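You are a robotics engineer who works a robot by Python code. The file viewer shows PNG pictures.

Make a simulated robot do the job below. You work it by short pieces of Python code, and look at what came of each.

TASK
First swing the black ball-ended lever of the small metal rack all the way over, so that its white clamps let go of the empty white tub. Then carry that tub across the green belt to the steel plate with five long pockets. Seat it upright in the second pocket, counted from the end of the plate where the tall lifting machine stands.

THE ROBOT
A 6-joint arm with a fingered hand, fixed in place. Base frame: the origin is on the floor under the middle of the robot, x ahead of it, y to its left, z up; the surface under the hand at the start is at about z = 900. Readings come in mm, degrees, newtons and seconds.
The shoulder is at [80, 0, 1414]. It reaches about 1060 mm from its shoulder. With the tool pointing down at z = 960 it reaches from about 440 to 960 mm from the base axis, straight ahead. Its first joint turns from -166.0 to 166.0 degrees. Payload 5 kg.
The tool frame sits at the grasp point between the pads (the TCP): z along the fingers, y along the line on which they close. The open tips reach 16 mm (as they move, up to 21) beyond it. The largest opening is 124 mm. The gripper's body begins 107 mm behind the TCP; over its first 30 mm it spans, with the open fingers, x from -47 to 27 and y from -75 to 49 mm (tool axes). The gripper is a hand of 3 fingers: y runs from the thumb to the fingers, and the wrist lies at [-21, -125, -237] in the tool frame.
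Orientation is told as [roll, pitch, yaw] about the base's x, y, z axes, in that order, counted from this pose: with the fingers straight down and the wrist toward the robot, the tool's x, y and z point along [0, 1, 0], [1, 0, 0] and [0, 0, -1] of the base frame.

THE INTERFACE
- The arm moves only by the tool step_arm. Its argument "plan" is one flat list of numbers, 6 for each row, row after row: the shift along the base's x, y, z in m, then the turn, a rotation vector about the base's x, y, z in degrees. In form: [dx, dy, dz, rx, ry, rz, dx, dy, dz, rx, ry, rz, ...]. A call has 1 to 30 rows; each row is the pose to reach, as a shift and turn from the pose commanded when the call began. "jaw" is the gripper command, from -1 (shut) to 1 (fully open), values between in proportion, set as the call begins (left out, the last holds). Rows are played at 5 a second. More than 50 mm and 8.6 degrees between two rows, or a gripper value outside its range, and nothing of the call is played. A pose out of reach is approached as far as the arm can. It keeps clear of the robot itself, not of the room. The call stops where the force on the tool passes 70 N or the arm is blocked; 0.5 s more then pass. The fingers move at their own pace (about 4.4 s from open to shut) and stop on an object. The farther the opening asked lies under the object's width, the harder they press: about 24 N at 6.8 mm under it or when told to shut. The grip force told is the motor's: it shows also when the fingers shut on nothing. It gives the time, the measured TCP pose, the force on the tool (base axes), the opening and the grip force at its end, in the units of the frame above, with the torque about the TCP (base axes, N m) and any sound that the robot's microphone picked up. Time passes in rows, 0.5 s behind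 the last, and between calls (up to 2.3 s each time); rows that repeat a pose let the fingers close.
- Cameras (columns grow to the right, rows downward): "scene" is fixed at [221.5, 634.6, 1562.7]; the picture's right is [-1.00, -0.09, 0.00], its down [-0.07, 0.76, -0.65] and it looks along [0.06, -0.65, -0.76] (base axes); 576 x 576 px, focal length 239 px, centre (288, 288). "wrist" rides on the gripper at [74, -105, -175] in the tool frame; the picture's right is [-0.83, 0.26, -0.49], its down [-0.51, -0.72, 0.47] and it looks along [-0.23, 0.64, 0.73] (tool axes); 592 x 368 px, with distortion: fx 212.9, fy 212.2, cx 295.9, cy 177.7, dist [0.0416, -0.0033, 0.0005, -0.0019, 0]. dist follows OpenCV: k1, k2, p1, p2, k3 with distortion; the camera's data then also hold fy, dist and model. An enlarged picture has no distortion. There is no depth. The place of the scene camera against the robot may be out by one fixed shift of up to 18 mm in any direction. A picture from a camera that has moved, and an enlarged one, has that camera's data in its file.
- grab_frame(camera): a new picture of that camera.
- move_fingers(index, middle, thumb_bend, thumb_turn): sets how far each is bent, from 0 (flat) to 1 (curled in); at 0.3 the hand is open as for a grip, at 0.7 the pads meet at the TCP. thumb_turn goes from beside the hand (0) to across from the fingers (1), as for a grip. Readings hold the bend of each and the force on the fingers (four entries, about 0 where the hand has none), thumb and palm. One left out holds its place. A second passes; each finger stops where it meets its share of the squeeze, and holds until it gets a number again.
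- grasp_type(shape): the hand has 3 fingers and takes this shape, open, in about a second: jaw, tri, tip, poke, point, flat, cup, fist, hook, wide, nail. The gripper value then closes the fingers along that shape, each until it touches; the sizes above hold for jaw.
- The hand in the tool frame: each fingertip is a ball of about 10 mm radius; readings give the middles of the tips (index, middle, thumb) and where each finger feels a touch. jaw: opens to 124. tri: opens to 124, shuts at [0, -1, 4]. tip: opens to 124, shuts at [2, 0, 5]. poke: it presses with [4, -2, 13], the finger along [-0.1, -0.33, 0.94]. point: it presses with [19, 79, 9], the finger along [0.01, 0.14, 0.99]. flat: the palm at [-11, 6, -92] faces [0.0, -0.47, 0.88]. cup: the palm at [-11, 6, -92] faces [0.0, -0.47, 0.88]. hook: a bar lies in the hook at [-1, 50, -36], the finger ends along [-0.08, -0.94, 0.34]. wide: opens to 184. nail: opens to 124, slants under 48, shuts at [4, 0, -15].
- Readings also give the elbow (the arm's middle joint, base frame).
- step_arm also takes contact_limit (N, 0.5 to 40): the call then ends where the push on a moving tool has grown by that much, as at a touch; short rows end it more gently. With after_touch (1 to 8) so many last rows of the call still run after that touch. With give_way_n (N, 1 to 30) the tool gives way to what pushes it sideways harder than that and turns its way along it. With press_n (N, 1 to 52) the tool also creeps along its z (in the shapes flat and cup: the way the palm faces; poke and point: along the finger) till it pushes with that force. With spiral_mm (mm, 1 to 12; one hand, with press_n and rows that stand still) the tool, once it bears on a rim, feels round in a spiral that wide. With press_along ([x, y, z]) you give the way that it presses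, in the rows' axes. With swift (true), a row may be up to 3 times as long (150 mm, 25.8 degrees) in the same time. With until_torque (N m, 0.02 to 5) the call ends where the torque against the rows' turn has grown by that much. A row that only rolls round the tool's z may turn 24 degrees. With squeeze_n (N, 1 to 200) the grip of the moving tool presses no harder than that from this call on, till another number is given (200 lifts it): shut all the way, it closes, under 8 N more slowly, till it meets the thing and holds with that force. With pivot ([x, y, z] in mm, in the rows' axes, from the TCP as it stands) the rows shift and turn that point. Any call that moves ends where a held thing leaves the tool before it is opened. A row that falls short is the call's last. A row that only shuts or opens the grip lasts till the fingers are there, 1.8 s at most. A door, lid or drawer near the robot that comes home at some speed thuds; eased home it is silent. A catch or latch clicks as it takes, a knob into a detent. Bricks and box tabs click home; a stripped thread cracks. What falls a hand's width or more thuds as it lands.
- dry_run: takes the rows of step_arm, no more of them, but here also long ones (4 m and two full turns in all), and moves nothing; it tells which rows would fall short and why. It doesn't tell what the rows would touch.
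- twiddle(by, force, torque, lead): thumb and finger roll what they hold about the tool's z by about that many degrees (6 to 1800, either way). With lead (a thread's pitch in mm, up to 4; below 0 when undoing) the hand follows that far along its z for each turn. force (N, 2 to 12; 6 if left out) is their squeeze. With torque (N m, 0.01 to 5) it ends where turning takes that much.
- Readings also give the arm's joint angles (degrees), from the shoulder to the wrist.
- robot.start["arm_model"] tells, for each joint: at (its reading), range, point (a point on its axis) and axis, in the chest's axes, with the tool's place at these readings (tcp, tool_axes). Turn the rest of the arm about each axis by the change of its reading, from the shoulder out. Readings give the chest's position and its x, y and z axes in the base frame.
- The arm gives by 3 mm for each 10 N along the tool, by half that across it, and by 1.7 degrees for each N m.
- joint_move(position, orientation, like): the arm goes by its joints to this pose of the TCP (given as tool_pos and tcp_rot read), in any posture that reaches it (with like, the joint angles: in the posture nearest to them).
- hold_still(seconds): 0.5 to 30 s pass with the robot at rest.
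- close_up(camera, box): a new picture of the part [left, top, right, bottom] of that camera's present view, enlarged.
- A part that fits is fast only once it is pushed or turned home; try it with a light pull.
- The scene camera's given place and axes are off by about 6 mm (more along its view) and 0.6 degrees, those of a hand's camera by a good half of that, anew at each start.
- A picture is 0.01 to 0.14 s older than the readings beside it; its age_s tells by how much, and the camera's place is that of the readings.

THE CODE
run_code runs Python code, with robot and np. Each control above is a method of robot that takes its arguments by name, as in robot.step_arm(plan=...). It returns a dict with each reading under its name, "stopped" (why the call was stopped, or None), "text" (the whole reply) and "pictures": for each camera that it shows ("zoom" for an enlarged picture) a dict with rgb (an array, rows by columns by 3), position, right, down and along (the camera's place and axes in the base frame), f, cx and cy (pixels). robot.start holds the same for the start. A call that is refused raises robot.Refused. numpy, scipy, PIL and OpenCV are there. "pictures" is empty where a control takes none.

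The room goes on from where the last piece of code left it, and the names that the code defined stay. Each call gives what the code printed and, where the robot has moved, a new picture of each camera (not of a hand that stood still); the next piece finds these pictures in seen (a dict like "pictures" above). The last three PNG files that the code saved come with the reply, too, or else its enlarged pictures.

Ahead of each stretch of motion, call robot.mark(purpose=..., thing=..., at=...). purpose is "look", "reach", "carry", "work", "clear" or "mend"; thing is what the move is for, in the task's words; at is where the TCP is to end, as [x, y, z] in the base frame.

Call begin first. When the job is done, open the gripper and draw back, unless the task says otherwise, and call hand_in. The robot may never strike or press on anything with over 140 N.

Request:
begin()

```text
The code runs in /workdir/runs/start0.
clock: 0.0
tool_pos: [749.5, -214.4, 1131.7]
tcp_rot: [0.0, -0.1, 0.0]
contact_force: [0.6, 0.4, 0.3]
torque: [0.02, 0.0, -0.01]
gripper_width: 123.5
grasp_force: 0.1
shape: jaw
bend: [0.3, 0.3, 0.3, 0.97]
finger forces: [0.0, 0.1, 0.0, 0.0, 0.1, 0.1]
fingertips: [[9.1, 71.5, 4.2], [-15.6, 71.8, 5.1], [0.6, -71.8, 2.0]]
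joint angles: [23.3, 42.3, 0.0, 93.5, 14.0, -100.8, -16.3]
elbow: [362.1, -120.8, 1136.6]
chest position: [-1.4, 1.0, 1411.6]
chest axes: [[1.0, 0.0, 0.0], [0.0, 1.0, 0.0], [0.0, 0.0, 1.0]]
at 0 s; pictures: scene, wrist
```

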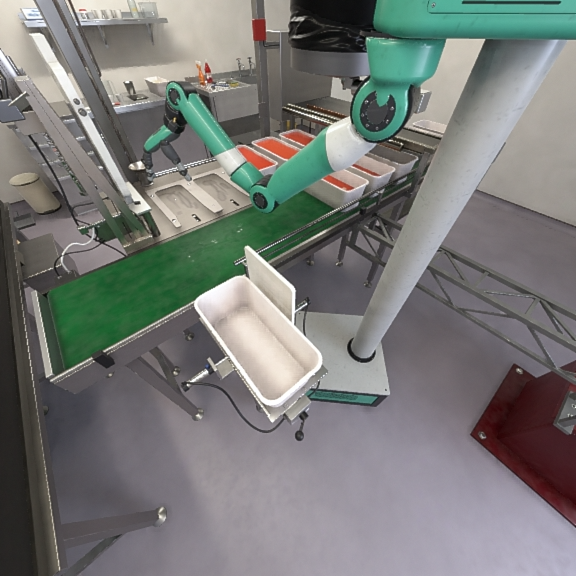

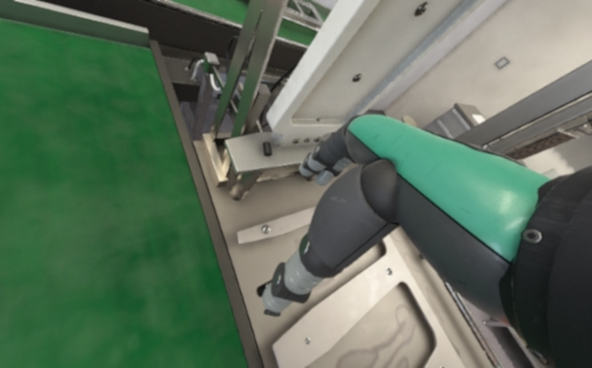

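```python
from PIL import Image
import json
print(robot.start.keys())
print(robot.start['arm_model'])
for k,v in robot.start['pictures'].items():
    print(k,{a:b for a,b in v.items() if a!='rgb'})
def zoom(cam,box,name):
    r=robot.close_up(camera=cam,box=box)
    p=r['pictures']['zoom']
    Image.fromarray(p['rgb']).save(name)
    print(name,p['rgb'].shape,{a:b for a,b in p.items() if a!='rgb'})
    return p
z1=zoom('scene',[160,230,370,450],'z1.png')
z2=zoom('scene',[110,130,270,270],'z2.png')
z3=zoom('scene',[250,360,346,456],'z3.png')
```

```text
dict_keys(['stopped', 'text', 'clock', 'tool_pos', 'tcp_rot', 'contact_force', 'torque', 'gripper_width', 'grasp_force', 'shape', 'bend', 'finger forces', 'fingertips', 'joint angles', 'elbow', 'chest position', 'chest axes', 'pictures', 'arm_model'])
{'at': [23.34, 42.33, 0.0, 93.5, 14.05, -100.83, -16.32], 'range': [[-164.0, 164.0], [-66.0, 124.0], [0.0, 0.0], [2.0, 147.0], [-164.0, 164.0], [-115.0, 55.0], [-172.0, 172.0]], 'point': [[80.0, 0.0, 106.9], [80.0, 0.0, 0.2], [156.9, -33.2, -91.8], [363.5, -122.3, -279.9], [464.9, -166.0, -223.0], [625.0, -235.1, -43.5], [667.1, -235.1, -99.4]], 'axis': [[0.0, 0.0, -1.0], [-0.3962, -0.9182, 0.0], [0.0, 0.0, 0.0], [-0.3962, -0.9182, 0.0], [0.6397, -0.276, 0.7174], [-0.2244, -0.9597, -0.1691], [0.6018, 0.0, -0.7986]], 'slides': [False, False, False, False, False, False, False], 'tcp': [749.8, -213.8, -281.0], 'tool_axes': [[0.0, 1.0, 0.0], [1.0, 0.0, 0.0], [0.0, 0.0, -1.0]]}
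scene {'position': array([ 221.5,  634.6, 1562.7]), 'right': array([-0.9956, -0.0941,  0.    ]), 'down': array([-0.0716,  0.7584, -0.6478]), 'along': array([ 0.0609, -0.645 , -0.7618]), 'f': 238.8, 'cx': 288.0, 'cy': 288.0, 'age_s': 0.123}
wrist {'position': array([ 644.4, -140.3, 1307.1]), 'right': array([ 0.2607, -0.8301,  0.4929]), 'down': array([-0.722 , -0.5066, -0.4712]), 'along': array([ 0.6408, -0.233 , -0.7315]), 'f': 212.9, 'cx': 295.9, 'cy': 177.7, 'fy': 212.2, 'dist': array([ 0.0416, -0.0033,  0.0005, -0.0019,  0.    ]), 'model': 'radial', 'age_s': 0.108}
z1.png (576, 576, 3) {'position': array([ 221.5,  634.6, 1562.7]), 'right': array([-0.9956, -0.0941,  0.    ]), 'down': array([-0.0716,  0.7584, -0.6478]), 'along': array([ 0.0609, -0.645 , -0.7618]), 'f': 625.1, 'cx': 348.2, 'cy': 151.9, 'age_s': 0.123}
z2.png (576, 576, 3) {'position': array([ 221.5,  634.6, 1562.7]), 'right': array([-0.9956, -0.0941,  0.    ]), 'down': array([-0.0716,  0.7584, -0.6478]), 'along': array([ 0.0609, -0.645 , -0.7618]), 'f': 859.6, 'cx': 640.8, 'cy': 604.8, 'age_s': 0.123}
z3.png (576, 576, 3) {'position': array([ 221.5,  634.6, 1562.7]), 'right': array([-0.9956, -0.0941,  0.    ]), 'down': array([-0.0716,  0.7584, -0.6478]), 'along': array([ 0.0609, -0.645 , -0.7618]), 'f': 1432.6, 'cx': 228.0, 'cy': -432.0, 'age_s': 0.123}
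at 0 s; pictures: z1.png, z2.png, z3.png
```

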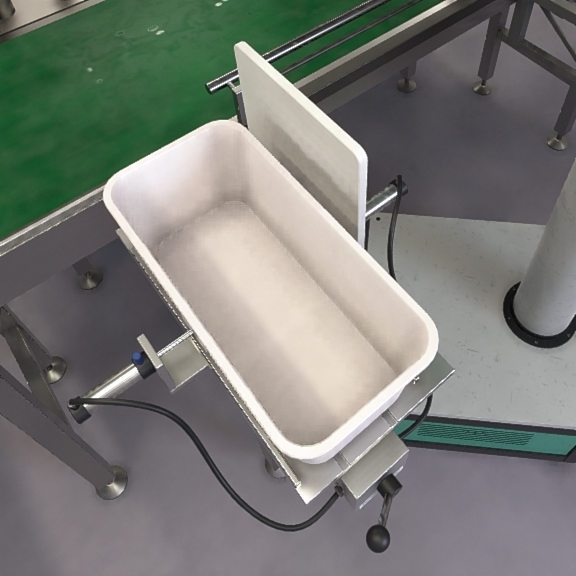

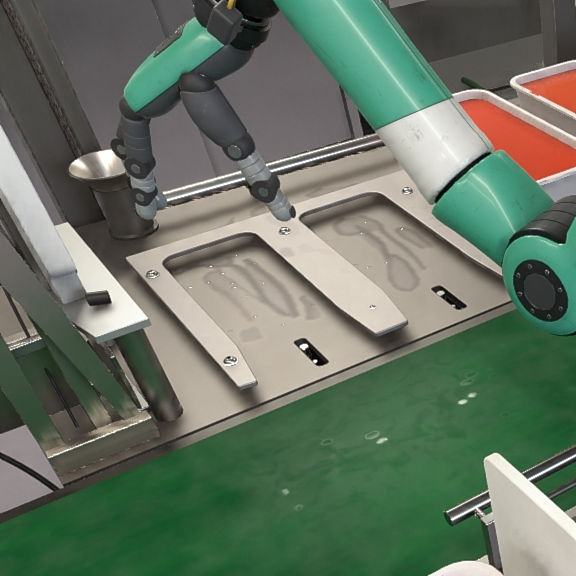

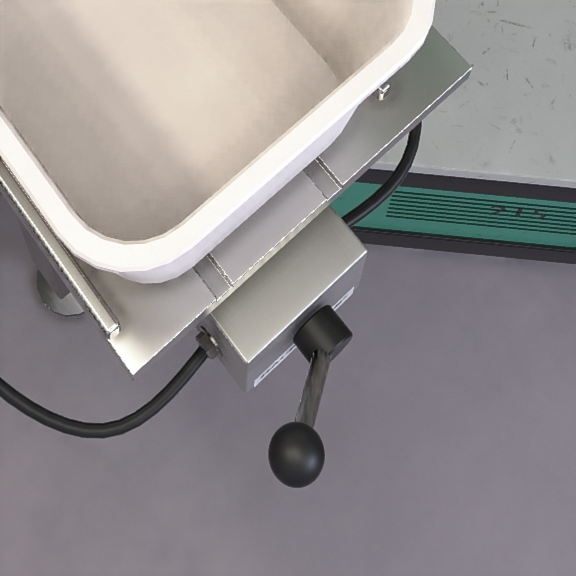

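```python
S0=robot.start['pictures']['scene']; W0=robot.start['pictures']['wrist']
Image.fromarray(S0['rgb']).resize((1152,1152),Image.LANCZOS).save('s0.png')
z4=zoom('scene',[170,320,266,416],'z4.png')
z5=zoom('scene',[230,235,326,331],'z5.png')
```

```text
z4.png (576, 576, 3) {'position': array([ 221.5,  634.6, 1562.7]), 'right': array([-0.9956, -0.0941,  0.    ]), 'down': array([-0.0716,  0.7584, -0.6478]), 'along': array([ 0.0609, -0.645 , -0.7618]), 'f': 1432.6, 'cx': 708.0, 'cy': -192.0, 'age_s': 0.123}
z5.png (576, 576, 3) {'position': array([ 221.5,  634.6, 1562.7]), 'right': array([-0.9956, -0.0941,  0.    ]), 'down': array([-0.0716,  0.7584, -0.6478]), 'along': array([ 0.0609, -0.645 , -0.7618]), 'f': 1432.6, 'cx': 348.0, 'cy': 318.0, 'age_s': 0.123}
at 0 s; pictures: s0.png, z4.png, z5.png
```

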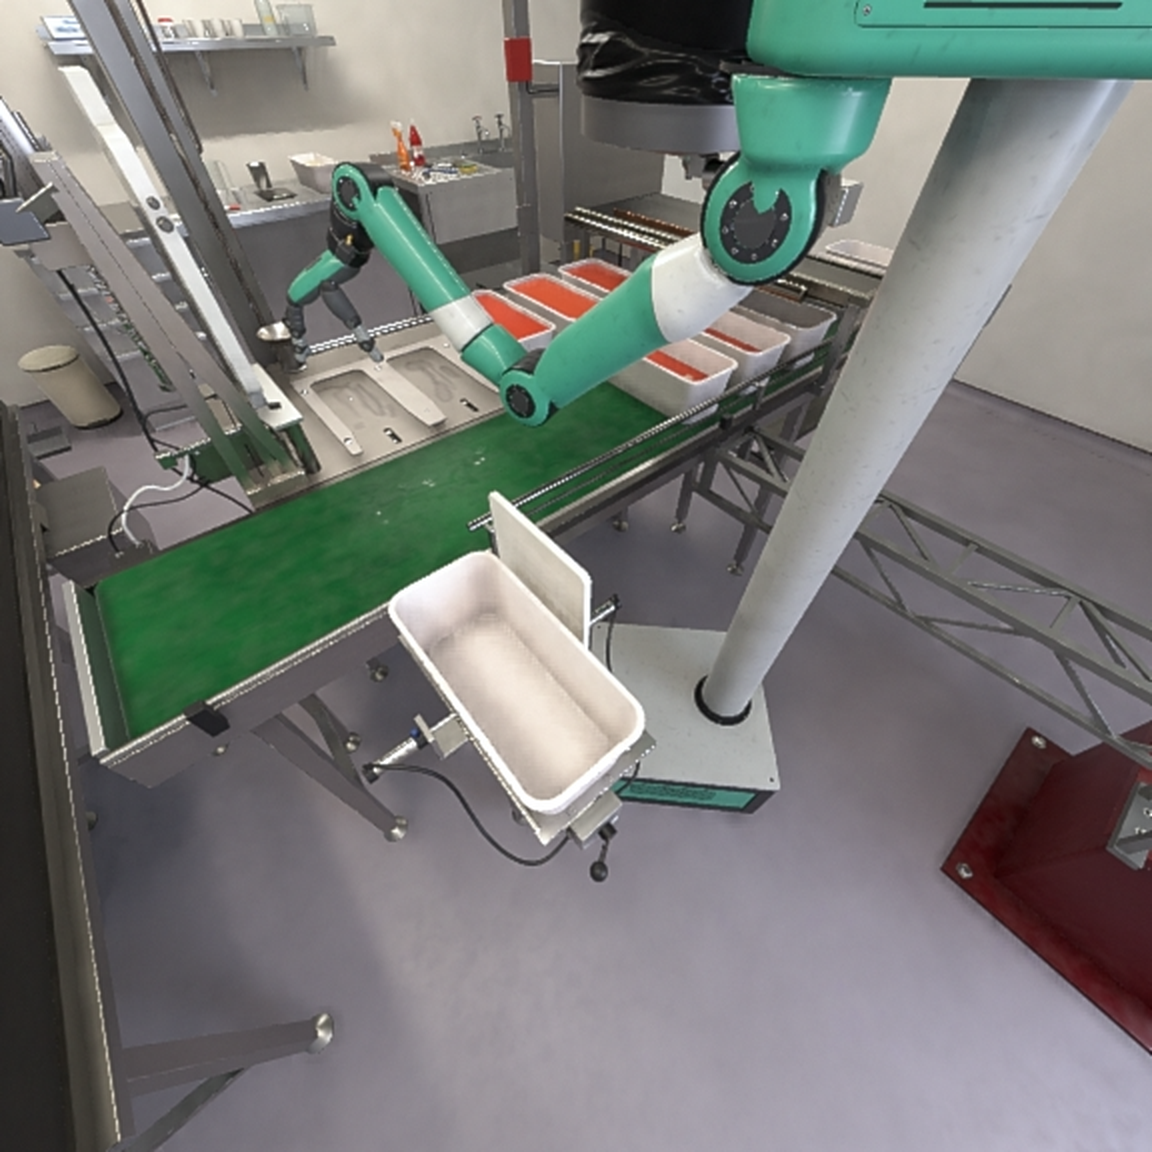

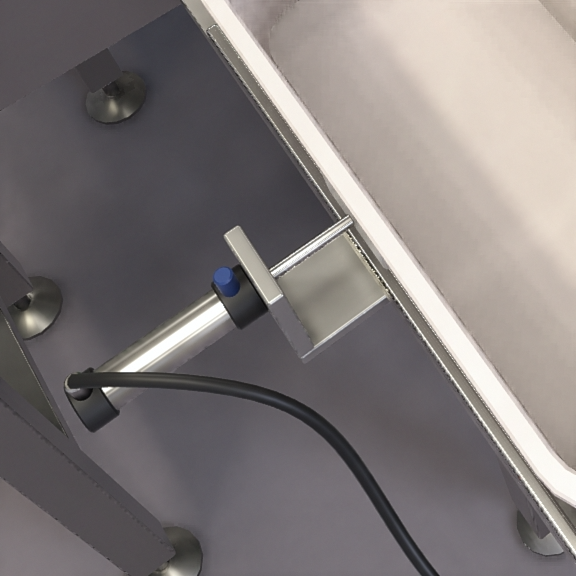

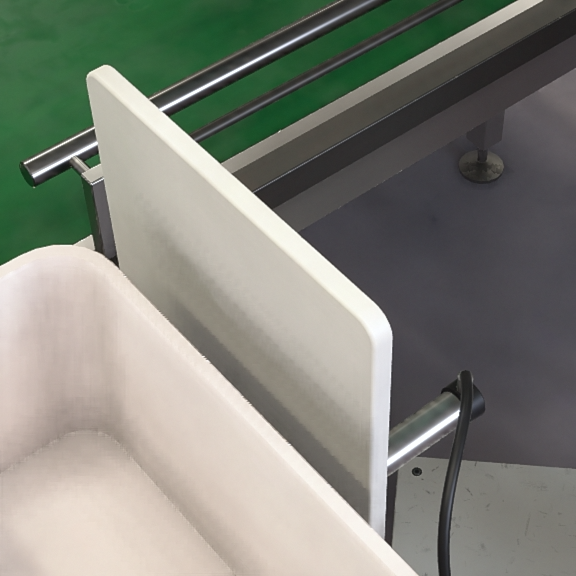

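```python
z6=zoom('wrist',[180,100,480,368],'z6.png')
z7=zoom('scene',[0,20,280,300],'z7.png')
z8=zoom('scene',[220,90,440,310],'z8.png')
```

```text
z6.png (373, 592, 3) {'position': array([ 644.4, -140.3, 1307.1]), 'right': array([ 0.2607, -0.8301,  0.4929]), 'down': array([-0.722 , -0.5066, -0.4712]), 'along': array([ 0.6408, -0.233 , -0.7315]), 'f': 302.4, 'cx': 249.3, 'cy': 110.1, 'age_s': 0.108}
z7.png (576, 576, 3) {'position': array([ 221.5,  634.6, 1562.7]), 'right': array([-0.9956, -0.0941,  0.    ]), 'down': array([-0.0716,  0.7584, -0.6478]), 'along': array([ 0.0609, -0.645 , -0.7618]), 'f': 491.2, 'cx': 592.5, 'cy': 551.3, 'age_s': 0.123}
z8.png (576, 576, 3) {'position': array([ 221.5,  634.6, 1562.7]), 'right': array([-0.9956, -0.0941,  0.    ]), 'down': array([-0.0716,  0.7584, -0.6478]), 'along': array([ 0.0609, -0.645 , -0.7618]), 'f': 625.1, 'cx': 178.0, 'cy': 518.4, 'age_s': 0.123}
at 0 s; pictures: z6.png, z7.png, z8.png
```

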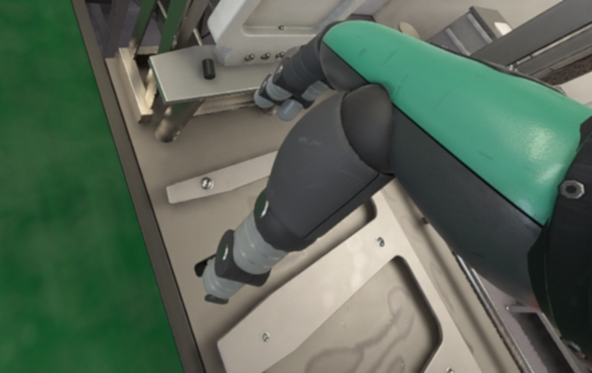

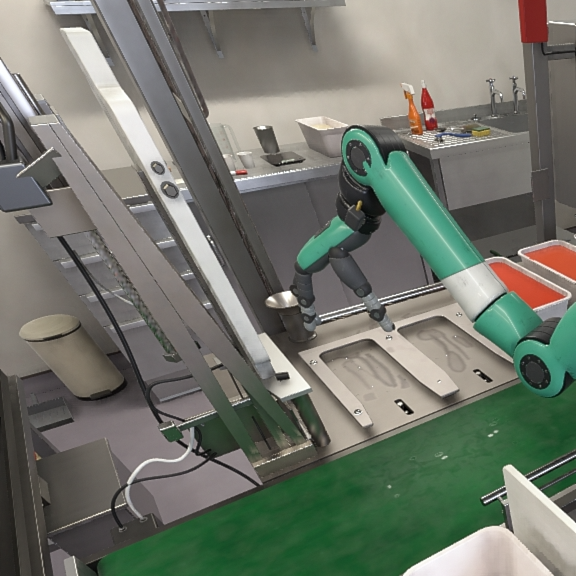

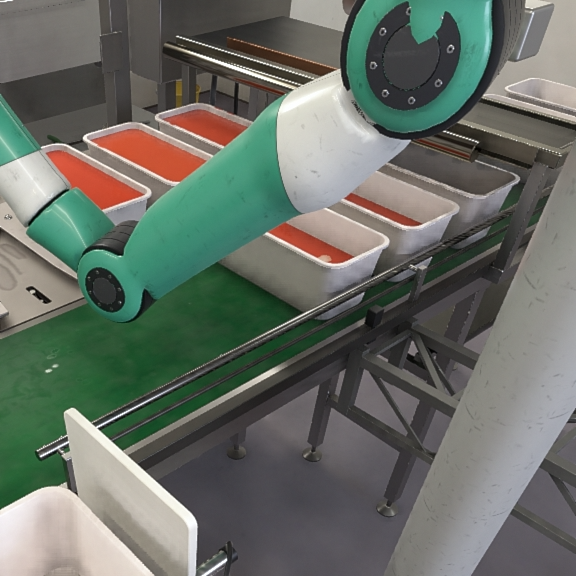

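```python
import cv2
np.set_printoptions(precision=1,suppress=True,linewidth=150)
def ray(p,u,v):
    if 'dist' in p:
        K=np.array([[p['f'],0,p['cx']],[0,p['fy'],p['cy']],[0,0,1]])
        x,y=cv2.undistortPoints(np.array([[[u,v]]],float),K,np.array(p['dist']))[0,0]
    else:
        x,y=(u-p['cx'])/p['f'],(v-p['cy'])/p['f']
    d=np.array(p['along'])+x*np.array(p['right'])+y*np.array(p['down'])
    return np.array(p['position'],float),d/np.linalg.norm(d)
def atz(p,u,v,z):
    o,d=ray(p,u,v); return o+d*(z-o[2])/d[2]
def tri(*obs):
    A=np.zeros((3,3));b=np.zeros(3);R=[]
    for p,u,v in obs:
        o,d=ray(p,u,v);M=np.eye(3)-np.outer(d,d);A+=M;b+=M@o;R.append((o,M))
    x=np.linalg.solve(A,b)
    return x,[round(float(np.linalg.norm(M@(x-o))),1) for o,M in R]
def proj(p,X):
    X=np.atleast_2d(X)-p['position']
    c=np.stack([X@p['right'],X@p['down'],X@p['along']],1)
    if 'dist' in p:
        K=np.array([[p['f'],0,p['cx']],[0,p['fy'],p['cy']],[0,0,1]])
        return cv2.projectPoints(c,np.zeros(3),np.zeros(3),K,np.array(p['dist']))[0][:,0]
    return np.stack([p['cx']+p['f']*c[:,0]/c[:,2],p['cy']+p['f']*c[:,1]/c[:,2]],1)
for n,a,b in [('A',(230,360),(207,183)),('C',(285,230),(381,241)),('E',(373,306),(265,337)),('D',(407,190),(451,371)),('tip1a',(238,386),(166,187)),('tip1b',(257,381),(169,203)),('tip2a',(377,333),(217,341)),('shelf',(99,338),(149,57)),('shelf2',(149,320),(165,100))]:
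    print(n,tri((z2,*a),(z6,*b)))
print('belt far edge',[atz(z2,*q,900) for q in [(0,522),(290,405),(520,312)]])
print('belt near edge',[atz(S0,*q,900) for q in [(65,367),(190,300),(330,217)]])
for z in [950,1000,1020,1050]:
    print(z,[atz(z1,*q,z) for q in [(97,188),(230,113),(447,338),(302,470)]])
for z in [850,900,950,1000]:
    print(z,'ball',atz(z3,297,455,z),'hub',atz(z3,330,340,z),'plate corners',atz(z3,133,374,z),atz(z3,472,67,z))
```

```text
A (array([ 813.9, -234. ,  948.1]), [0.5, 0.5])
C (array([ 848.3, -522.8,  969.7]), [3.3, 3.3])
E (array([ 677.9, -365.7,  949.2]), [5.6, 5.6])
D (array([ 725.8, -701.6,  945.2]), [9.7, 9.7])
tip1a (array([ 787. , -189.2,  943.4]), [0.6, 0.6])
tip1b (array([ 769.9, -201.4,  943.1]), [0.9, 0.9])
tip2a (array([ 658.9, -313.1,  942.8]), [6.2, 6.2])
shelf (array([ 854.7,  -99.6, 1060. ]), [2.5, 2.5])
shelf2 (array([ 817.3, -135.3, 1061.8]), [2.2, 2.2])
belt far edge [array([989. ,  20.7, 900. ]), array([ 746.1, -214.2,  900. ]), array([ 497.3, -455.4,  900. ])]
belt near edge [array([878. , 426.7, 900. ]), array([610.2, 160.5, 900. ]), array([ 113.3, -398.2,  900. ])]
950 [array([571.7, 202.7, 950. ]), array([436.9,  61.9, 950. ]), array([145.9, 356. , 950. ]), array([276.5, 493.1, 950. ])]
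1000 [array([ 543.2,  237.9, 1000. ]), array([ 419.3,  108.6, 1000. ]), array([ 152.1,  378.7, 1000. ]), array([ 272. ,  504.6, 1000. ])]
1020 [array([ 531.7,  252. , 1020. ]), array([ 412.3,  127.3, 1020. ]), array([ 154.5,  387.8, 1020. ]), array([ 270.3,  509.2, 1020. ])]
1050 [array([ 514.6,  273.2, 1050. ]), array([ 401.7,  155.4, 1050. ]), array([ 158.2,  401.5, 1050. ]), array([ 267.6,  516.2, 1050. ])]
850 ball [202.3 524.3 850. ] hub [190.3 478.7 850. ] plate corners [276.3 500.4 850. ] [125.1 348.2 850. ]
900 ball [203.6 532.  900. ] hub [192.5 489.6 900. ] plate corners [272.5 509.8 900. ] [131.8 368.3 900. ]
950 ball [205.  539.8 950. ] hub [194.7 500.6 950. ] plate corners [268.6 519.2 950. ] [138.6 388.3 950. ]
1000 ball [ 206.3  547.5 1000. ] hub [ 196.9  511.5 1000. ] plate corners [ 264.8  528.6 1000. ] [ 145.4  408.4 1000. ]
at 0 s; pictures: none, as the robot has not moved
```

```python
from scipy.spatial.transform import Rotation as Rot
R0=np.array([[0,1,0],[1,0,0],[0,0,-1.]]).T
def Rof(rpy): return Rot.from_euler('xyz',rpy,degrees=True).as_matrix()@R0
def rpy_of(R): return Rot.from_matrix(R@R0.T).as_euler('xyz',degrees=True)
st=robot.start
Rt=Rof(st['tcp_rot']);P=np.array(st['tool_pos'])
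tips=np.array(st['fingertips'])@Rt.T+P
print(tips)
z9=zoom('scene',[125,110,205,190],'z9.png')
def draw(p,pts,name,col=(255,0,0),r=3,lines=None,scale=1):
    im=np.ascontiguousarray(p['rgb']).copy()
    if scale!=1: im=cv2.resize(im,None,fx=scale,fy=scale,interpolation=cv2.INTER_CUBIC)
    if pts is not None and len(pts):
        for q in proj(p,np.array(pts,float))*scale: cv2.circle(im,(int(round(q[0])),int(round(q[1]))),r,col,1)
    for L in (lines or []):
        q=proj(p,np.array(L,float))*scale
        cv2.polylines(im,[np.round(q*16).astype(np.int32)],False,col,1,cv2.LINE_AA,4)
    Image.fromarray(im).save(name)
print(proj(z9,tips))
draw(z9,tips,'z9.png',r=34,scale=2)
am=st['arm_model'];C=np.array(st['chest position'])
draw(S0,np.array(am['point'])+C,'s0.png',scale=2)
draw(W0,tips,'w0.png',scale=2,r=20)
```

```text
[[ 821.  -205.3 1127.6]
 [ 821.3 -230.  1126.7]
 [ 677.7 -213.8 1129.6]]
z9.png (576, 576, 3) {'position': array([ 221.5,  634.6, 1562.7]), 'right': array([-1. , -0.1,  0. ]), 'down': array([-0.1,  0.8, -0.6]), 'along': array([ 0.1, -0.6, -0.8]), 'f': 1719.1, 'cx': 1173.6, 'cy': 1281.6, 'age_s': 0.123}
[[195.  529.4]
 [216.3 509.1]
 [462.4 530.3]]
at 0 s; pictures: z9.png, s0.png, w0.png
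```

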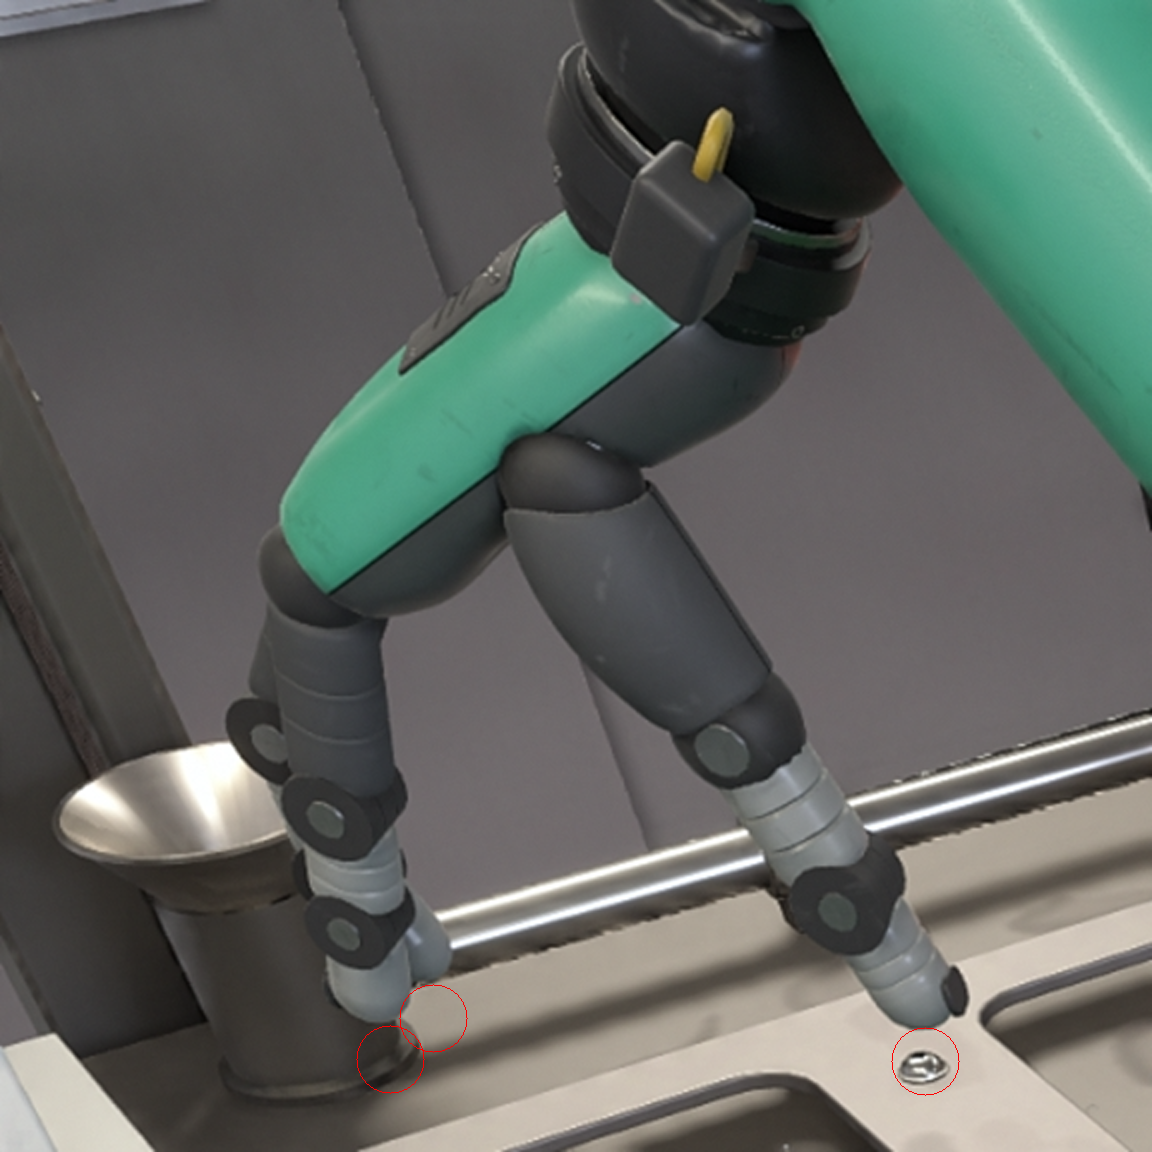

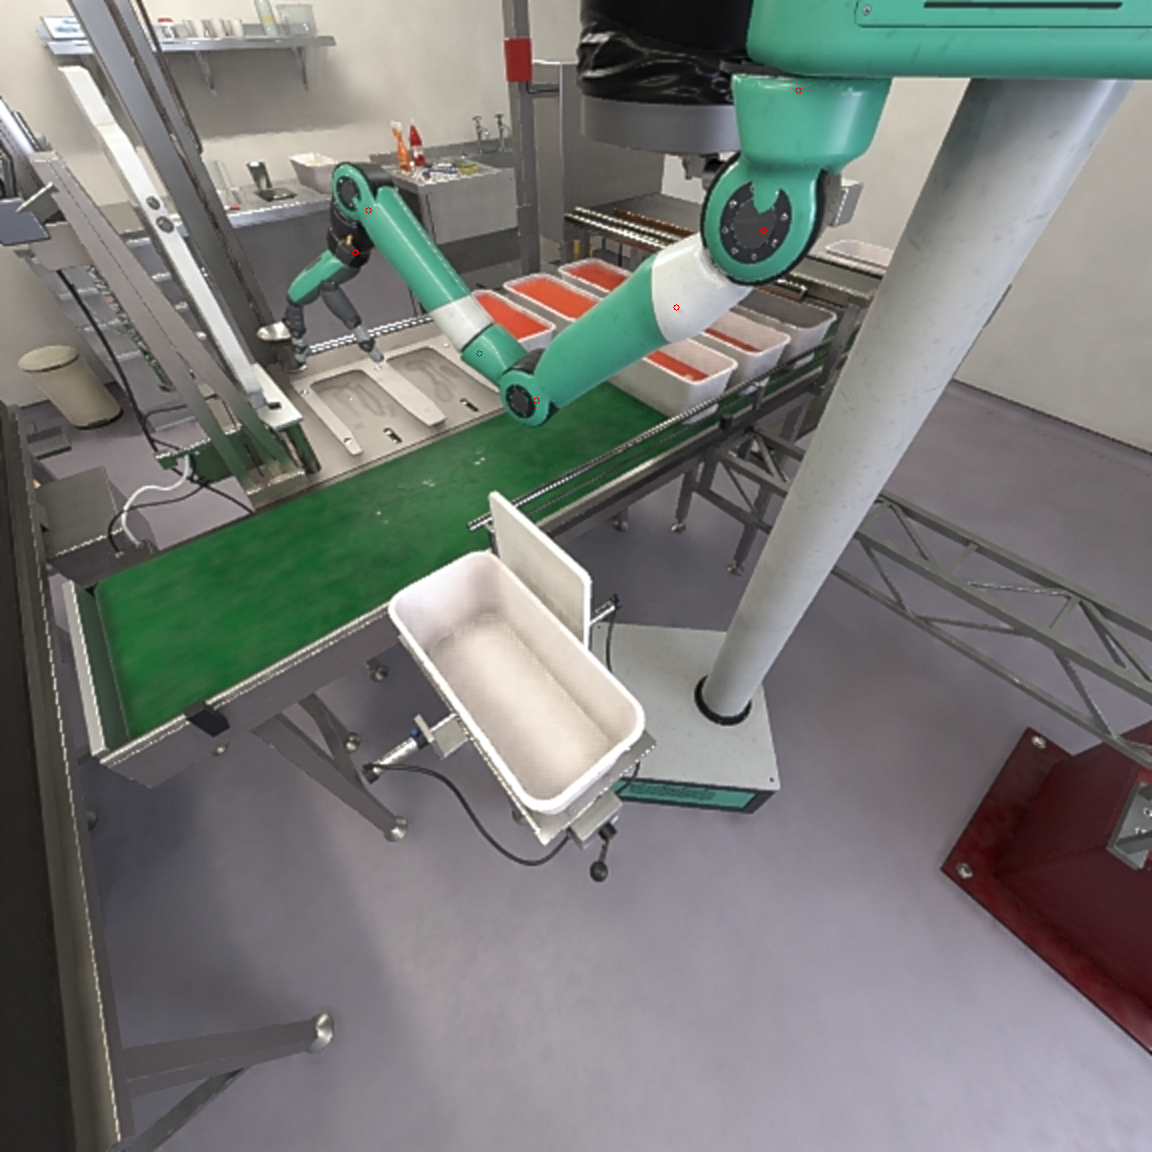

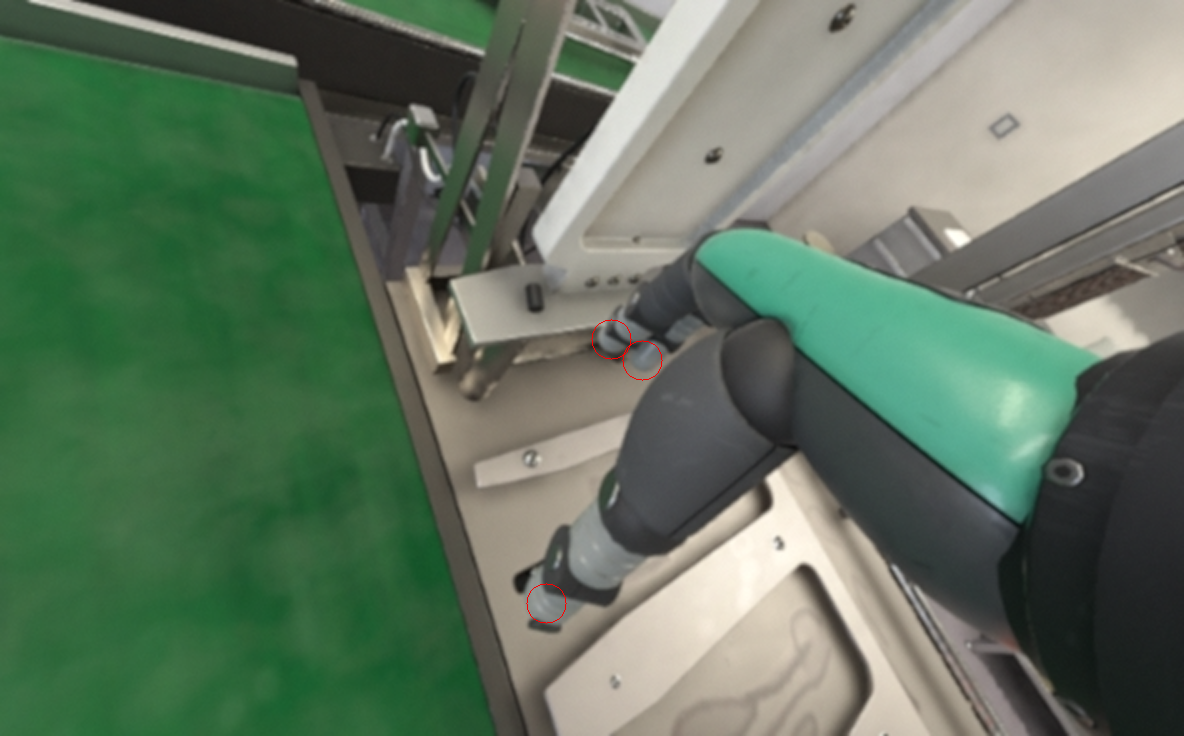

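```python
from scipy.optimize import least_squares
def corr(p,x,kind):
    q=dict(p)
    A=np.stack([p['right'],p['down'],p['along']],1)
    if kind=='s':
        t=x[0:3]; Rr=Rot.from_rotvec(np.radians(x[3:6])).as_matrix(); B=Rr@A
    else:
        t=A@x[6:9]; B=A@Rot.from_rotvec(np.radians(x[9:12])).as_matrix()
    q['position']=np.array(p['position'])+t; q['right'],q['down'],q['along']=B.T
    return q
def kind(p): return 's' if np.allclose(p['position'],S0['position']) else 'w'
known=[(z9,tips[0],(185,492.5),3),(z9,tips[1],(207.5,473),3),(z9,tips[2],(457,495),3),(W0,tips[0],(306,169),1.5),(W0,tips[1],(322,177.5),1.5),(W0,tips[2],(273,301),1.5)]
pairs={n:[(z2,*a),(z6,*b)] for n,a,b in [('A',(230,360),(207,183)),('C',(285,230),(381,241)),('E',(373,306),(265,337)),('D',(407,190),(451,371)),('tip1a',(238,386),(166,187)),('tip1b',(257,381),(169,203)),('tip2a',(377,333),(217,341)),('shelf',(99,338),(149,57)),('shelf2',(149,320),(165,100))]}
def res(x):
    r=list(x/np.array([12,12,12,.5,.5,.5,3,3,4,.35,.35,.35]))
    for p,X,uv,s in known: r+=list((proj(corr(p,x,kind(p)),X)[0]-uv)/s)
    for n,o in pairs.items():
        oo=[(corr(p,x,kind(p)),u,v) for p,u,v in o]
        X,_=tri(*oo)
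        for p,u,v in oo: r+=list((proj(p,X)[0]-(u,v))/1.0)
    return np.array(r)
sol=least_squares(res,np.zeros(12));cx=sol.x;print(np.round(cx,2).tolist(),sol.cost)
def cc(p): return corr(p,cx,kind(p))
def T(*o): return tri(*[(cc(p),u,v) for p,u,v in o])
for n,o in pairs.items(): print(n,T(*o))
z10=zoom('scene',[278,390,330,446],'z10.png')
Image.fromarray(z10['rgb']).resize((1152,1152),Image.LANCZOS).point(lambda v:int(255*(v/255)**0.6)).save('z10.png')
```

```text
[2.46, -1.95, -10.46, 0.56, -0.04, -0.01, -0.38, 0.65, 0.79, -0.23, -0.02, -0.15] 5.518689658994536
A (array([ 824.5, -241.7,  921.1]), [0.7, 0.7])
C (array([ 881.7, -582.2,  915.9]), [0.3, 0.3])
E (array([ 683.6, -380.9,  920.2]), [0.3, 0.3])
D (array([ 737. , -741.4,  910.1]), [0.3, 0.3])
tip1a (array([ 794.7, -193.2,  919.1]), [1.1, 1.1])
tip1b (array([ 777.3, -206.1,  918.3]), [0.1, 0.1])
tip2a (array([ 662.8, -323.2,  916.5]), [1.2, 1.2])
shelf (array([ 862.2,  -99. , 1042.9]), [0.7, 0.7])
shelf2 (array([ 825.4, -136.5, 1042.5]), [0.2, 0.2])
z10.png (576, 576, 3) {'position': array([ 221.5,  634.6, 1562.7]), 'right': array([-1. , -0.1,  0. ]), 'down': array([-0.1,  0.8, -0.6]), 'along': array([ 0.1, -0.6, -0.8]), 'f': 2455.9, 'cx': 123.4, 'cy': -1049.1, 'age_s': 0.123}
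at 0 s; pictures: z10.png
```

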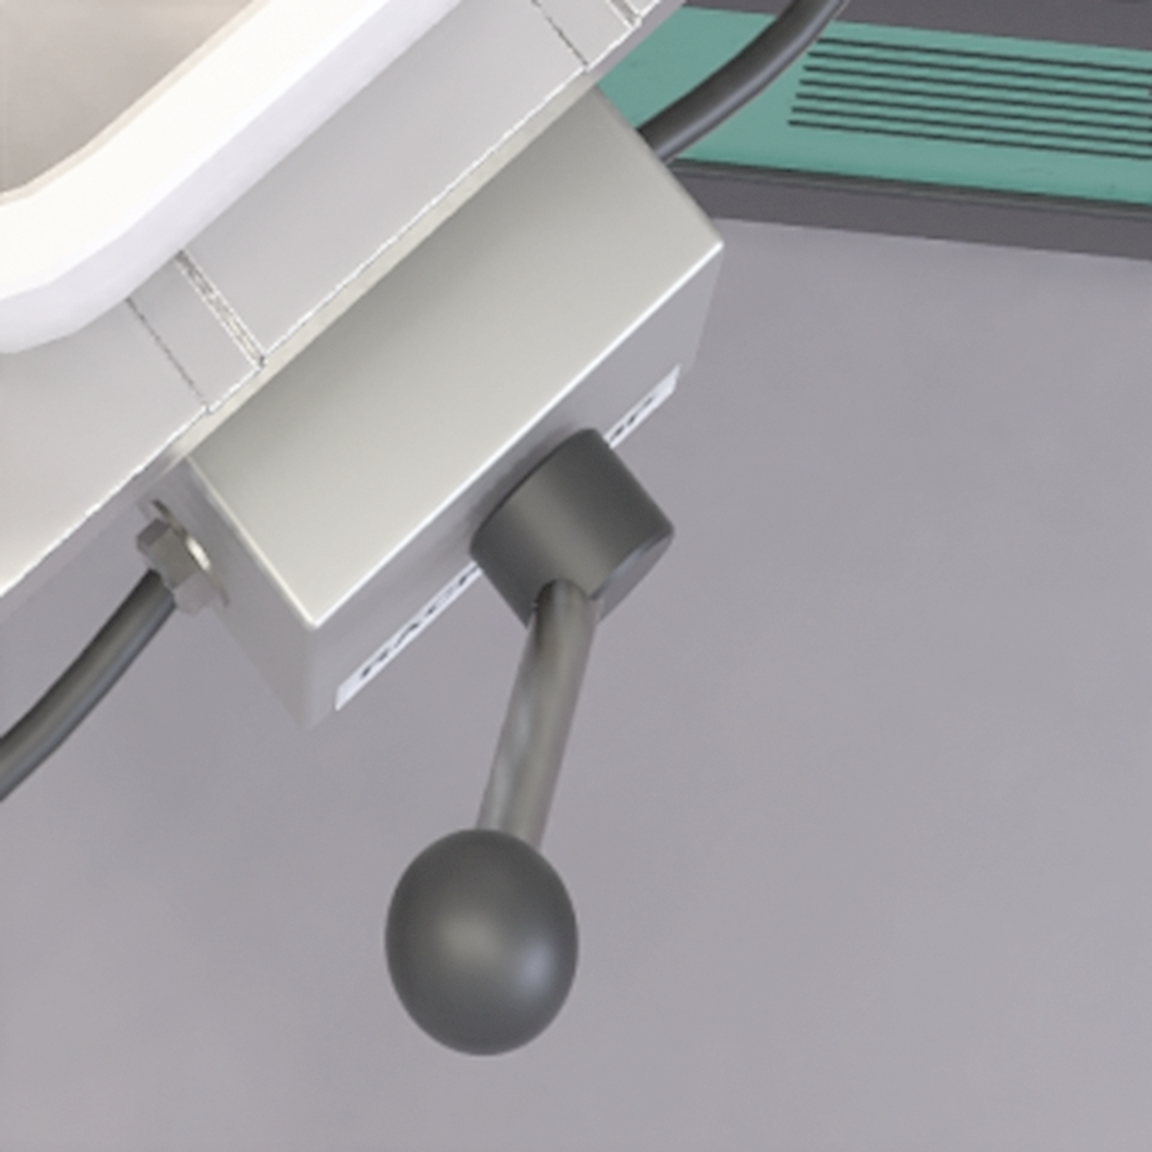

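```python
def Z(p,u,v,z): return atz(cc(p),u,v,z)
a=np.array([Z(z2,*q,900) for q in [(0,522),(290,405),(520,312)]]);d=a[0]-a[2];print(a,np.degrees(np.arctan2(d[1],d[0])))
a=np.array([Z(z2,*q,918) for q in [(153,273),(285,230),(407,190),(230,360),(373,306)]]);d=a[0]-a[2];print(a,np.degrees(np.arctan2(d[1],d[0])))
a=np.array([Z(z3,133,374,900),Z(z3,472,67,900)]);d=a[0]-a[1];print(a,np.degrees(np.arctan2(d[1],d[0])))
a=np.array([Z(z4,210,28,920),Z(z3,110,333,920)]);d=a[0]-a[1];print(a,np.degrees(np.arctan2(d[1],d[0])))
th=np.radians(44.6)
U=np.array([np.cos(th),np.sin(th),0]);V=np.array([np.sin(th),-np.cos(th),0]);EZ=np.array([0,0,1.])
def uv(X): X=np.array(X);return np.stack([X@U,X@V,X@EZ],-1)
def xy(u,v,z): return u*U+v*V+z*EZ
def onplane(p,a,b,n,c):
    o,d=ray(cc(p),a,b);return o+d*(c-o@n)/(d@n)
for z in [1000,1020,1040]:
    print('rim',z,[uv(Z(z1,*q,z)) for q in [(104,200),(190,330),(270,441),(245,128),(430,318),(165,147),(375,404)]])
print('floor of tub',[uv(Z(z1,*q,902)) for q in [(160,243),(222,204),(252,210),(395,370)]])
print('rack plate',uv(Z(z3,133,374,900)),uv(Z(z3,472,67,900)))
print('box top',[uv(Z(z10,a/2,b/2,890)) for a,b in [(188,458),(312,625),(722,244),(597,88)]])
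print('belt near',[uv(Z(S0,*q,900)) for q in [(65,367),(190,300),(330,217)]])
print('belt far',[uv(Z(z2,*q,900)) for q in [(0,522),(290,405),(520,312)]])
print('pocket2',[uv(Z(z2,*q,918)) for q in [(407,321),(377,333),(297,216),(305,210),(372,191),(385,194),(500,276),(470,258),(257,381),(238,386),(163,262),(172,254),(245,232),(262,236),(126,257)]])
```

```text
[[ 973.5   39.6  900. ]
 [ 734.4 -186.6  900. ]
 [ 491.4 -417.2  900. ]] 43.4626834663111
[[1021.3 -440.   918. ]
 [ 879.3 -578.3  918. ]
 [ 730.7 -724.1  918. ]
 [ 828.3 -246.1  918. ]
 [ 685.  -384.6  918. ]] 44.33792647335039
[[274.5 516.4 900. ]
 [136.4 377.9 900. ]] 45.09774983340236
[[513.5 276.7 920. ]
 [284.  506.5 920. ]] -45.03698046881666
rim 1000 [array([ 560.5,  178.9, 1000. ]), array([ 563.4,   -9.8, 1000. ]), array([ 561.1, -136.9, 1000. ]), array([ 384.8,  170.4, 1000. ]), array([ 382.3, -142.4, 1000. ]), array([ 472.8,  204.2, 1000. ]), array([ 474. , -169.4, 1000. ])]
rim 1020 [array([ 562.1,  161.8, 1020. ]), array([ 564.9,  -20. , 1020. ]), array([ 562.6, -142.6, 1020. ]), array([ 392.7,  153.7, 1020. ]), array([ 390.3, -147.8, 1020. ]), array([ 477.6,  186.2, 1020. ]), array([ 478.7, -173.9, 1020. ])]
rim 1040 [array([ 563.6,  144.7, 1040. ]), array([ 566.3,  -30.3, 1040. ]), array([ 564.1, -148.2, 1040. ]), array([ 400.6,  136.9, 1040. ]), array([ 398.4, -153.3, 1040. ]), array([ 482.3,  168.2, 1040. ]), array([ 483.4, -178.3, 1040. ])]
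floor of tub [array([528.3, 160.5, 902. ]), array([439.7, 162.2, 902. ]), array([415.4, 130.4, 902. ]), array([ 412. , -134.4,  902. ])]
rack plate [ 558. -175.  900.] [ 362.5 -173.3  900. ]
box top [array([ 518.5, -175.8,  890. ]), array([ 518.4, -199.4,  890. ]), array([ 451.3, -199.2,  890. ]), array([ 451. , -175.4,  890. ])]
belt near [array([924. , 300.6, 900. ]), array([553.5, 299.5, 900. ]), array([-169.3,  341.6,  900. ])]
belt far [array([721. , 655.3, 900. ]), array([391.9, 648.6, 900. ]), array([ 57. , 642.1, 900. ])]
pocket2 [array([200.2, 693.4, 918. ]), array([244.5, 693.3, 918. ]), array([ 186.8, 1059.1,  918. ]), array([ 168.6, 1069.5,  918. ]), array([  57.1, 1061.2,  918. ]), array([  46. , 1038.6,  918. ]), array([ 41.9, 711.1, 918. ]), array([ 48. , 780.6, 918. ]), array([408.7, 693.1, 918. ]), array([430.8, 698.1, 918. ]), array([ 396.4, 1051.9,  918. ]), array([ 378.1, 1066.3,  918. ]), array([ 269.3, 1061.6,  918. ]), array([ 254.5, 1033.7,  918. ]), array([ 433. , 1100.2,  918. ])]
at 0 s; pictures: none, as the robot has not moved
```

```python
for uu in [365,380,395]:
    print(uu,[uv(onplane(z5,a,b,U,uu)) for a,b in [(88,76),(120,262),(230,195),(352,312),(372,350),(368,520)]])
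print('rail',[ [uv(onplane(z5,a,b,V,vv)) for a,b in [(28,173),(370,2)]] for vv in (280,300,320)])
pts_=np.array(am['point'])+C; axs_=np.array(am['axis']); q0=np.array(am['at']); lim=np.array(am['range'])
tcp0=np.array(am['tcp'])+C; RT0=np.array(am['tool_axes']).T
def fk(q):
    R=np.eye(3);t=np.zeros(3);J=[]
    for i in range(7):
        J.append(R@pts_[i]+t)
        if i==2: continue
        Ri=Rot.from_rotvec(axs_[i]/np.linalg.norm(axs_[i])*np.radians(q[i]-q0[i])).as_matrix()
        t=R@(pts_[i]-Ri@pts_[i])+t; R=R@Ri
    return R@tcp0+t,R@RT0,np.array(J)
idx=[0,1,3,4,5,6]
def ik(P,R,qi):
    def f(x):
        q=np.zeros(7);q[idx]=x;p,r,_=fk(q)
        return np.r_[p-P,300*Rot.from_matrix(r@R.T).as_rotvec()]
    x0=np.clip(np.array(qi,float)[idx],lim[idx,0]+1e-3,lim[idx,1]-1e-3)
    s=least_squares(f,x0,bounds=(lim[idx,0],lim[idx,1]),xtol=1e-6,ftol=1e-6)
    q=np.zeros(7);q[idx]=s.x
    return q,np.linalg.norm(s.fun)
print(fk(q0)[2])
# link radii from the picture
Sc=cc(S0)
for n,X,w in [('elbow',pts_[3],30),('upper',(pts_[1]+pts_[3])/2,36),('fore',(pts_[3]+pts_[5])/2,22)]:
    print(n,(X-Sc['position'])@Sc['along']/Sc['f']*w/2)
z11=zoom('scene',[200,110,350,260],'z11.png')
z12=zoom('scene',[230,0,450,160],'z12.png')
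```

```text
365 [array([ 365. ,  198.7, 1096.6]), array([365. , 201.2, 960.7]), array([ 365. ,   81.8, 1106.7]), array([ 365. ,   -2.2, 1104.7]), array([ 365. ,  -15.2, 1092.4]), array([365. , -14.5, 960.5])]
380 [array([ 380. ,  167.8, 1125.2]), array([380. , 170.2, 997.8]), array([ 380. ,   58.2, 1134.7]), array([ 380. ,  -20.5, 1132.8]), array([ 380. ,  -32.6, 1121.3]), array([380. , -32. , 997.7])]
395 [array([ 395. ,  136.9, 1153.9]), array([ 395. ,  139.1, 1035. ]), array([ 395. ,   34.7, 1162.7]), array([ 395. ,  -38.8, 1161. ]), array([ 395. ,  -50.1, 1150.2]), array([ 395. ,  -49.5, 1034.9])]
rail [[array([373.7, 280. , 975.3]), array([118.7, 280. , 971.2])], [array([365.7, 300. , 955.2]), array([101.8, 300. , 950.9])], [array([357.7, 320. , 935.1]), array([ 84.9, 320. , 930.7])]]
[[  78.6    1.  1518.5]
 [  78.6    1.  1411.8]
 [ 155.5  -32.2 1319.8]
 [ 362.1 -121.3 1131.7]
 [ 463.5 -165.  1188.6]
 [ 623.6 -234.1 1368.1]
 [ 665.7 -234.1 1312.2]]
elbow 51.01212312083623
upper 49.51315000582592
fore 35.252591242521596
z11.png (576, 576, 3) {'position': array([ 221.5,  634.6, 1562.7]), 'right': array([-1. , -0.1,  0. ]), 'down': array([-0.1,  0.8, -0.6]), 'along': array([ 0.1, -0.6, -0.8]), 'f': 916.9, 'cx': 337.9, 'cy': 683.5, 'age_s': 0.123}
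z12.png (576, 576, 3) {'position': array([ 221.5,  634.6, 1562.7]), 'right': array([-1. , -0.1,  0. ]), 'down': array([-0.1,  0.8, -0.6]), 'along': array([ 0.1, -0.6, -0.8]), 'f': 625.1, 'cx': 151.9, 'cy': 754.0, 'age_s': 0.123}
at 0 s; pictures: z11.png, z12.png
```

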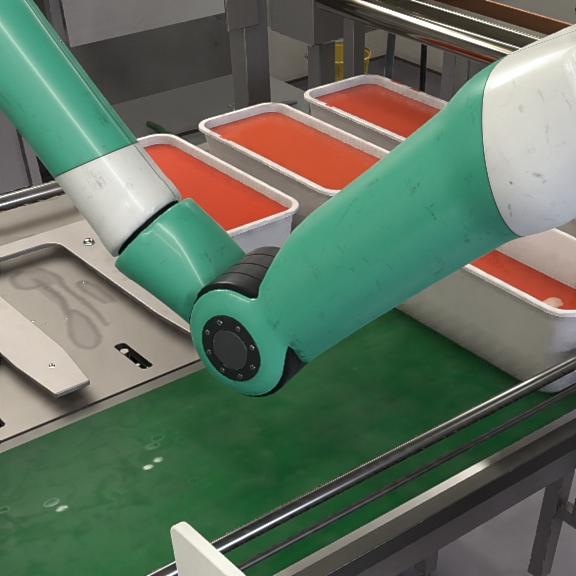

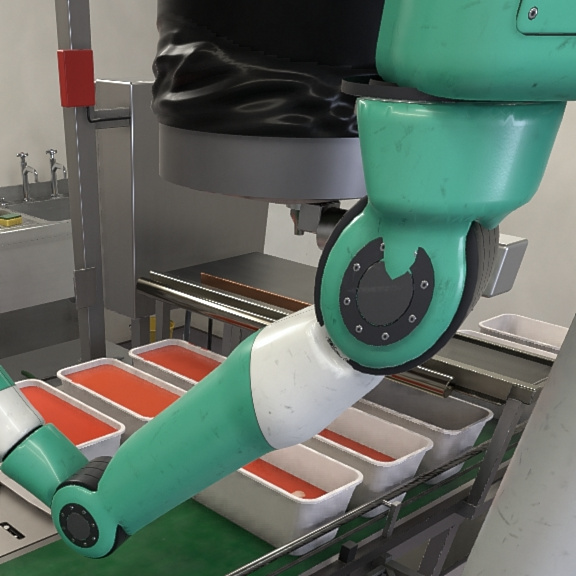

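```python
z13=zoom('scene',[120,70,240,190],'z13.png')
c9=cc(z9)
def tool_pt(a,b,xt):
    o,d=ray(c9,a/2,b/2);X=o+d*((P[1]+xt)-o[1])/d[1];return Rt.T@(X-P)
for n,a,b,xt in [('dip',355,930,9),('pip',340,815,9),('mcp',320,570,9),('th_ip',845,905,0),('th_mcp',735,740,0),('th_base',570,490,0),('palm',470,410,0),('palmbase',680,340,-10),('ring',720,210,-21)]:
    print(n,tool_pt(a,b,xt))
for vv in [450,700,880,1100]:
    print(vv,[uv(onplane(z12,a,b,V,vv)) for a,b in [(160,175),(330,200),(300,235)]])
print('tub3 rim',[[uv(Z(z11,a,b,z)) for a,b in [(150,137),(290,200),(270,222),(205,128),(240,110),(290,106),(330,192),(308,95)]] for z in (1020,1040)])
print('belt tub',[uv(Z(z8,a,b,1040)) for a,b in [(270,235),(320,265),(360,258),(380,235)]])
```

```text
z13.png (576, 576, 3) {'position': array([ 221.5,  634.6, 1562.7]), 'right': array([-1. , -0.1,  0. ]), 'down': array([-0.1,  0.8, -0.6]), 'along': array([ 0.1, -0.6, -0.8]), 'f': 1146.1, 'cx': 806.4, 'cy': 1046.4, 'age_s': 0.123}
dip [  9.   69.5 -10.5]
pip [  9.   60.  -39.6]
mcp [  9.   38.1 -97. ]
th_ip [ -0.  -59.9 -18.3]
th_mcp [  0.  -45.7 -58. ]
th_base [   0.   -26.2 -113.2]
palm [   0.    -8.9 -129.4]
palmbase [ -10.   -59.9 -142. ]
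ring [ -21.   -73.4 -164.9]
450 [array([ -14.5,  450. , 1427.2]), array([-326.4,  450. , 1375.2]), array([-272.7,  450. , 1343. ])]
700 [array([-222.5,  700. , 1385.1]), array([-639.3,  700. , 1315.7]), array([-567.6,  700. , 1272.6])]
880 [array([-372.2,  880. , 1354.8]), array([-864.6,  880. , 1272.8]), array([-779.8,  880. , 1221.9])]
1100 [array([-555.2, 1100. , 1317.8]), array([-1139.9,  1100. ,  1220.4]), array([-1039.2,  1100. ,  1159.9])]
tub3 rim [[array([-134.1, 1059.1, 1020. ]), array([-163.2,  750.1, 1020. ]), array([-102.7,  713.6, 1020. ]), array([-217.9, 1036.1, 1020. ]), array([-302.6, 1063.4, 1020. ]), array([-374.1, 1026.9, 1020. ]), array([-220.9,  735.6, 1020. ]), array([-426.4, 1047.3, 1020. ])], [array([-106.3, 1008.3, 1040. ]), array([-134.4,  710.9, 1040. ]), array([ -76.2,  675.8, 1040. ]), array([-187. ,  986.2, 1040. ]), array([-268.5, 1012.4, 1040. ]), array([-337.3,  977.3, 1040. ]), array([-189.9,  696.9, 1040. ]), array([-387.7,  996.9, 1040. ])]]
belt tub [array([-187.8,  428.5, 1040. ]), array([-178.7,  305.1, 1040. ]), array([-245.9,  279. , 1040. ]), array([-333.4,  308.9, 1040. ])]
at 0 s; pictures: z13.png
```

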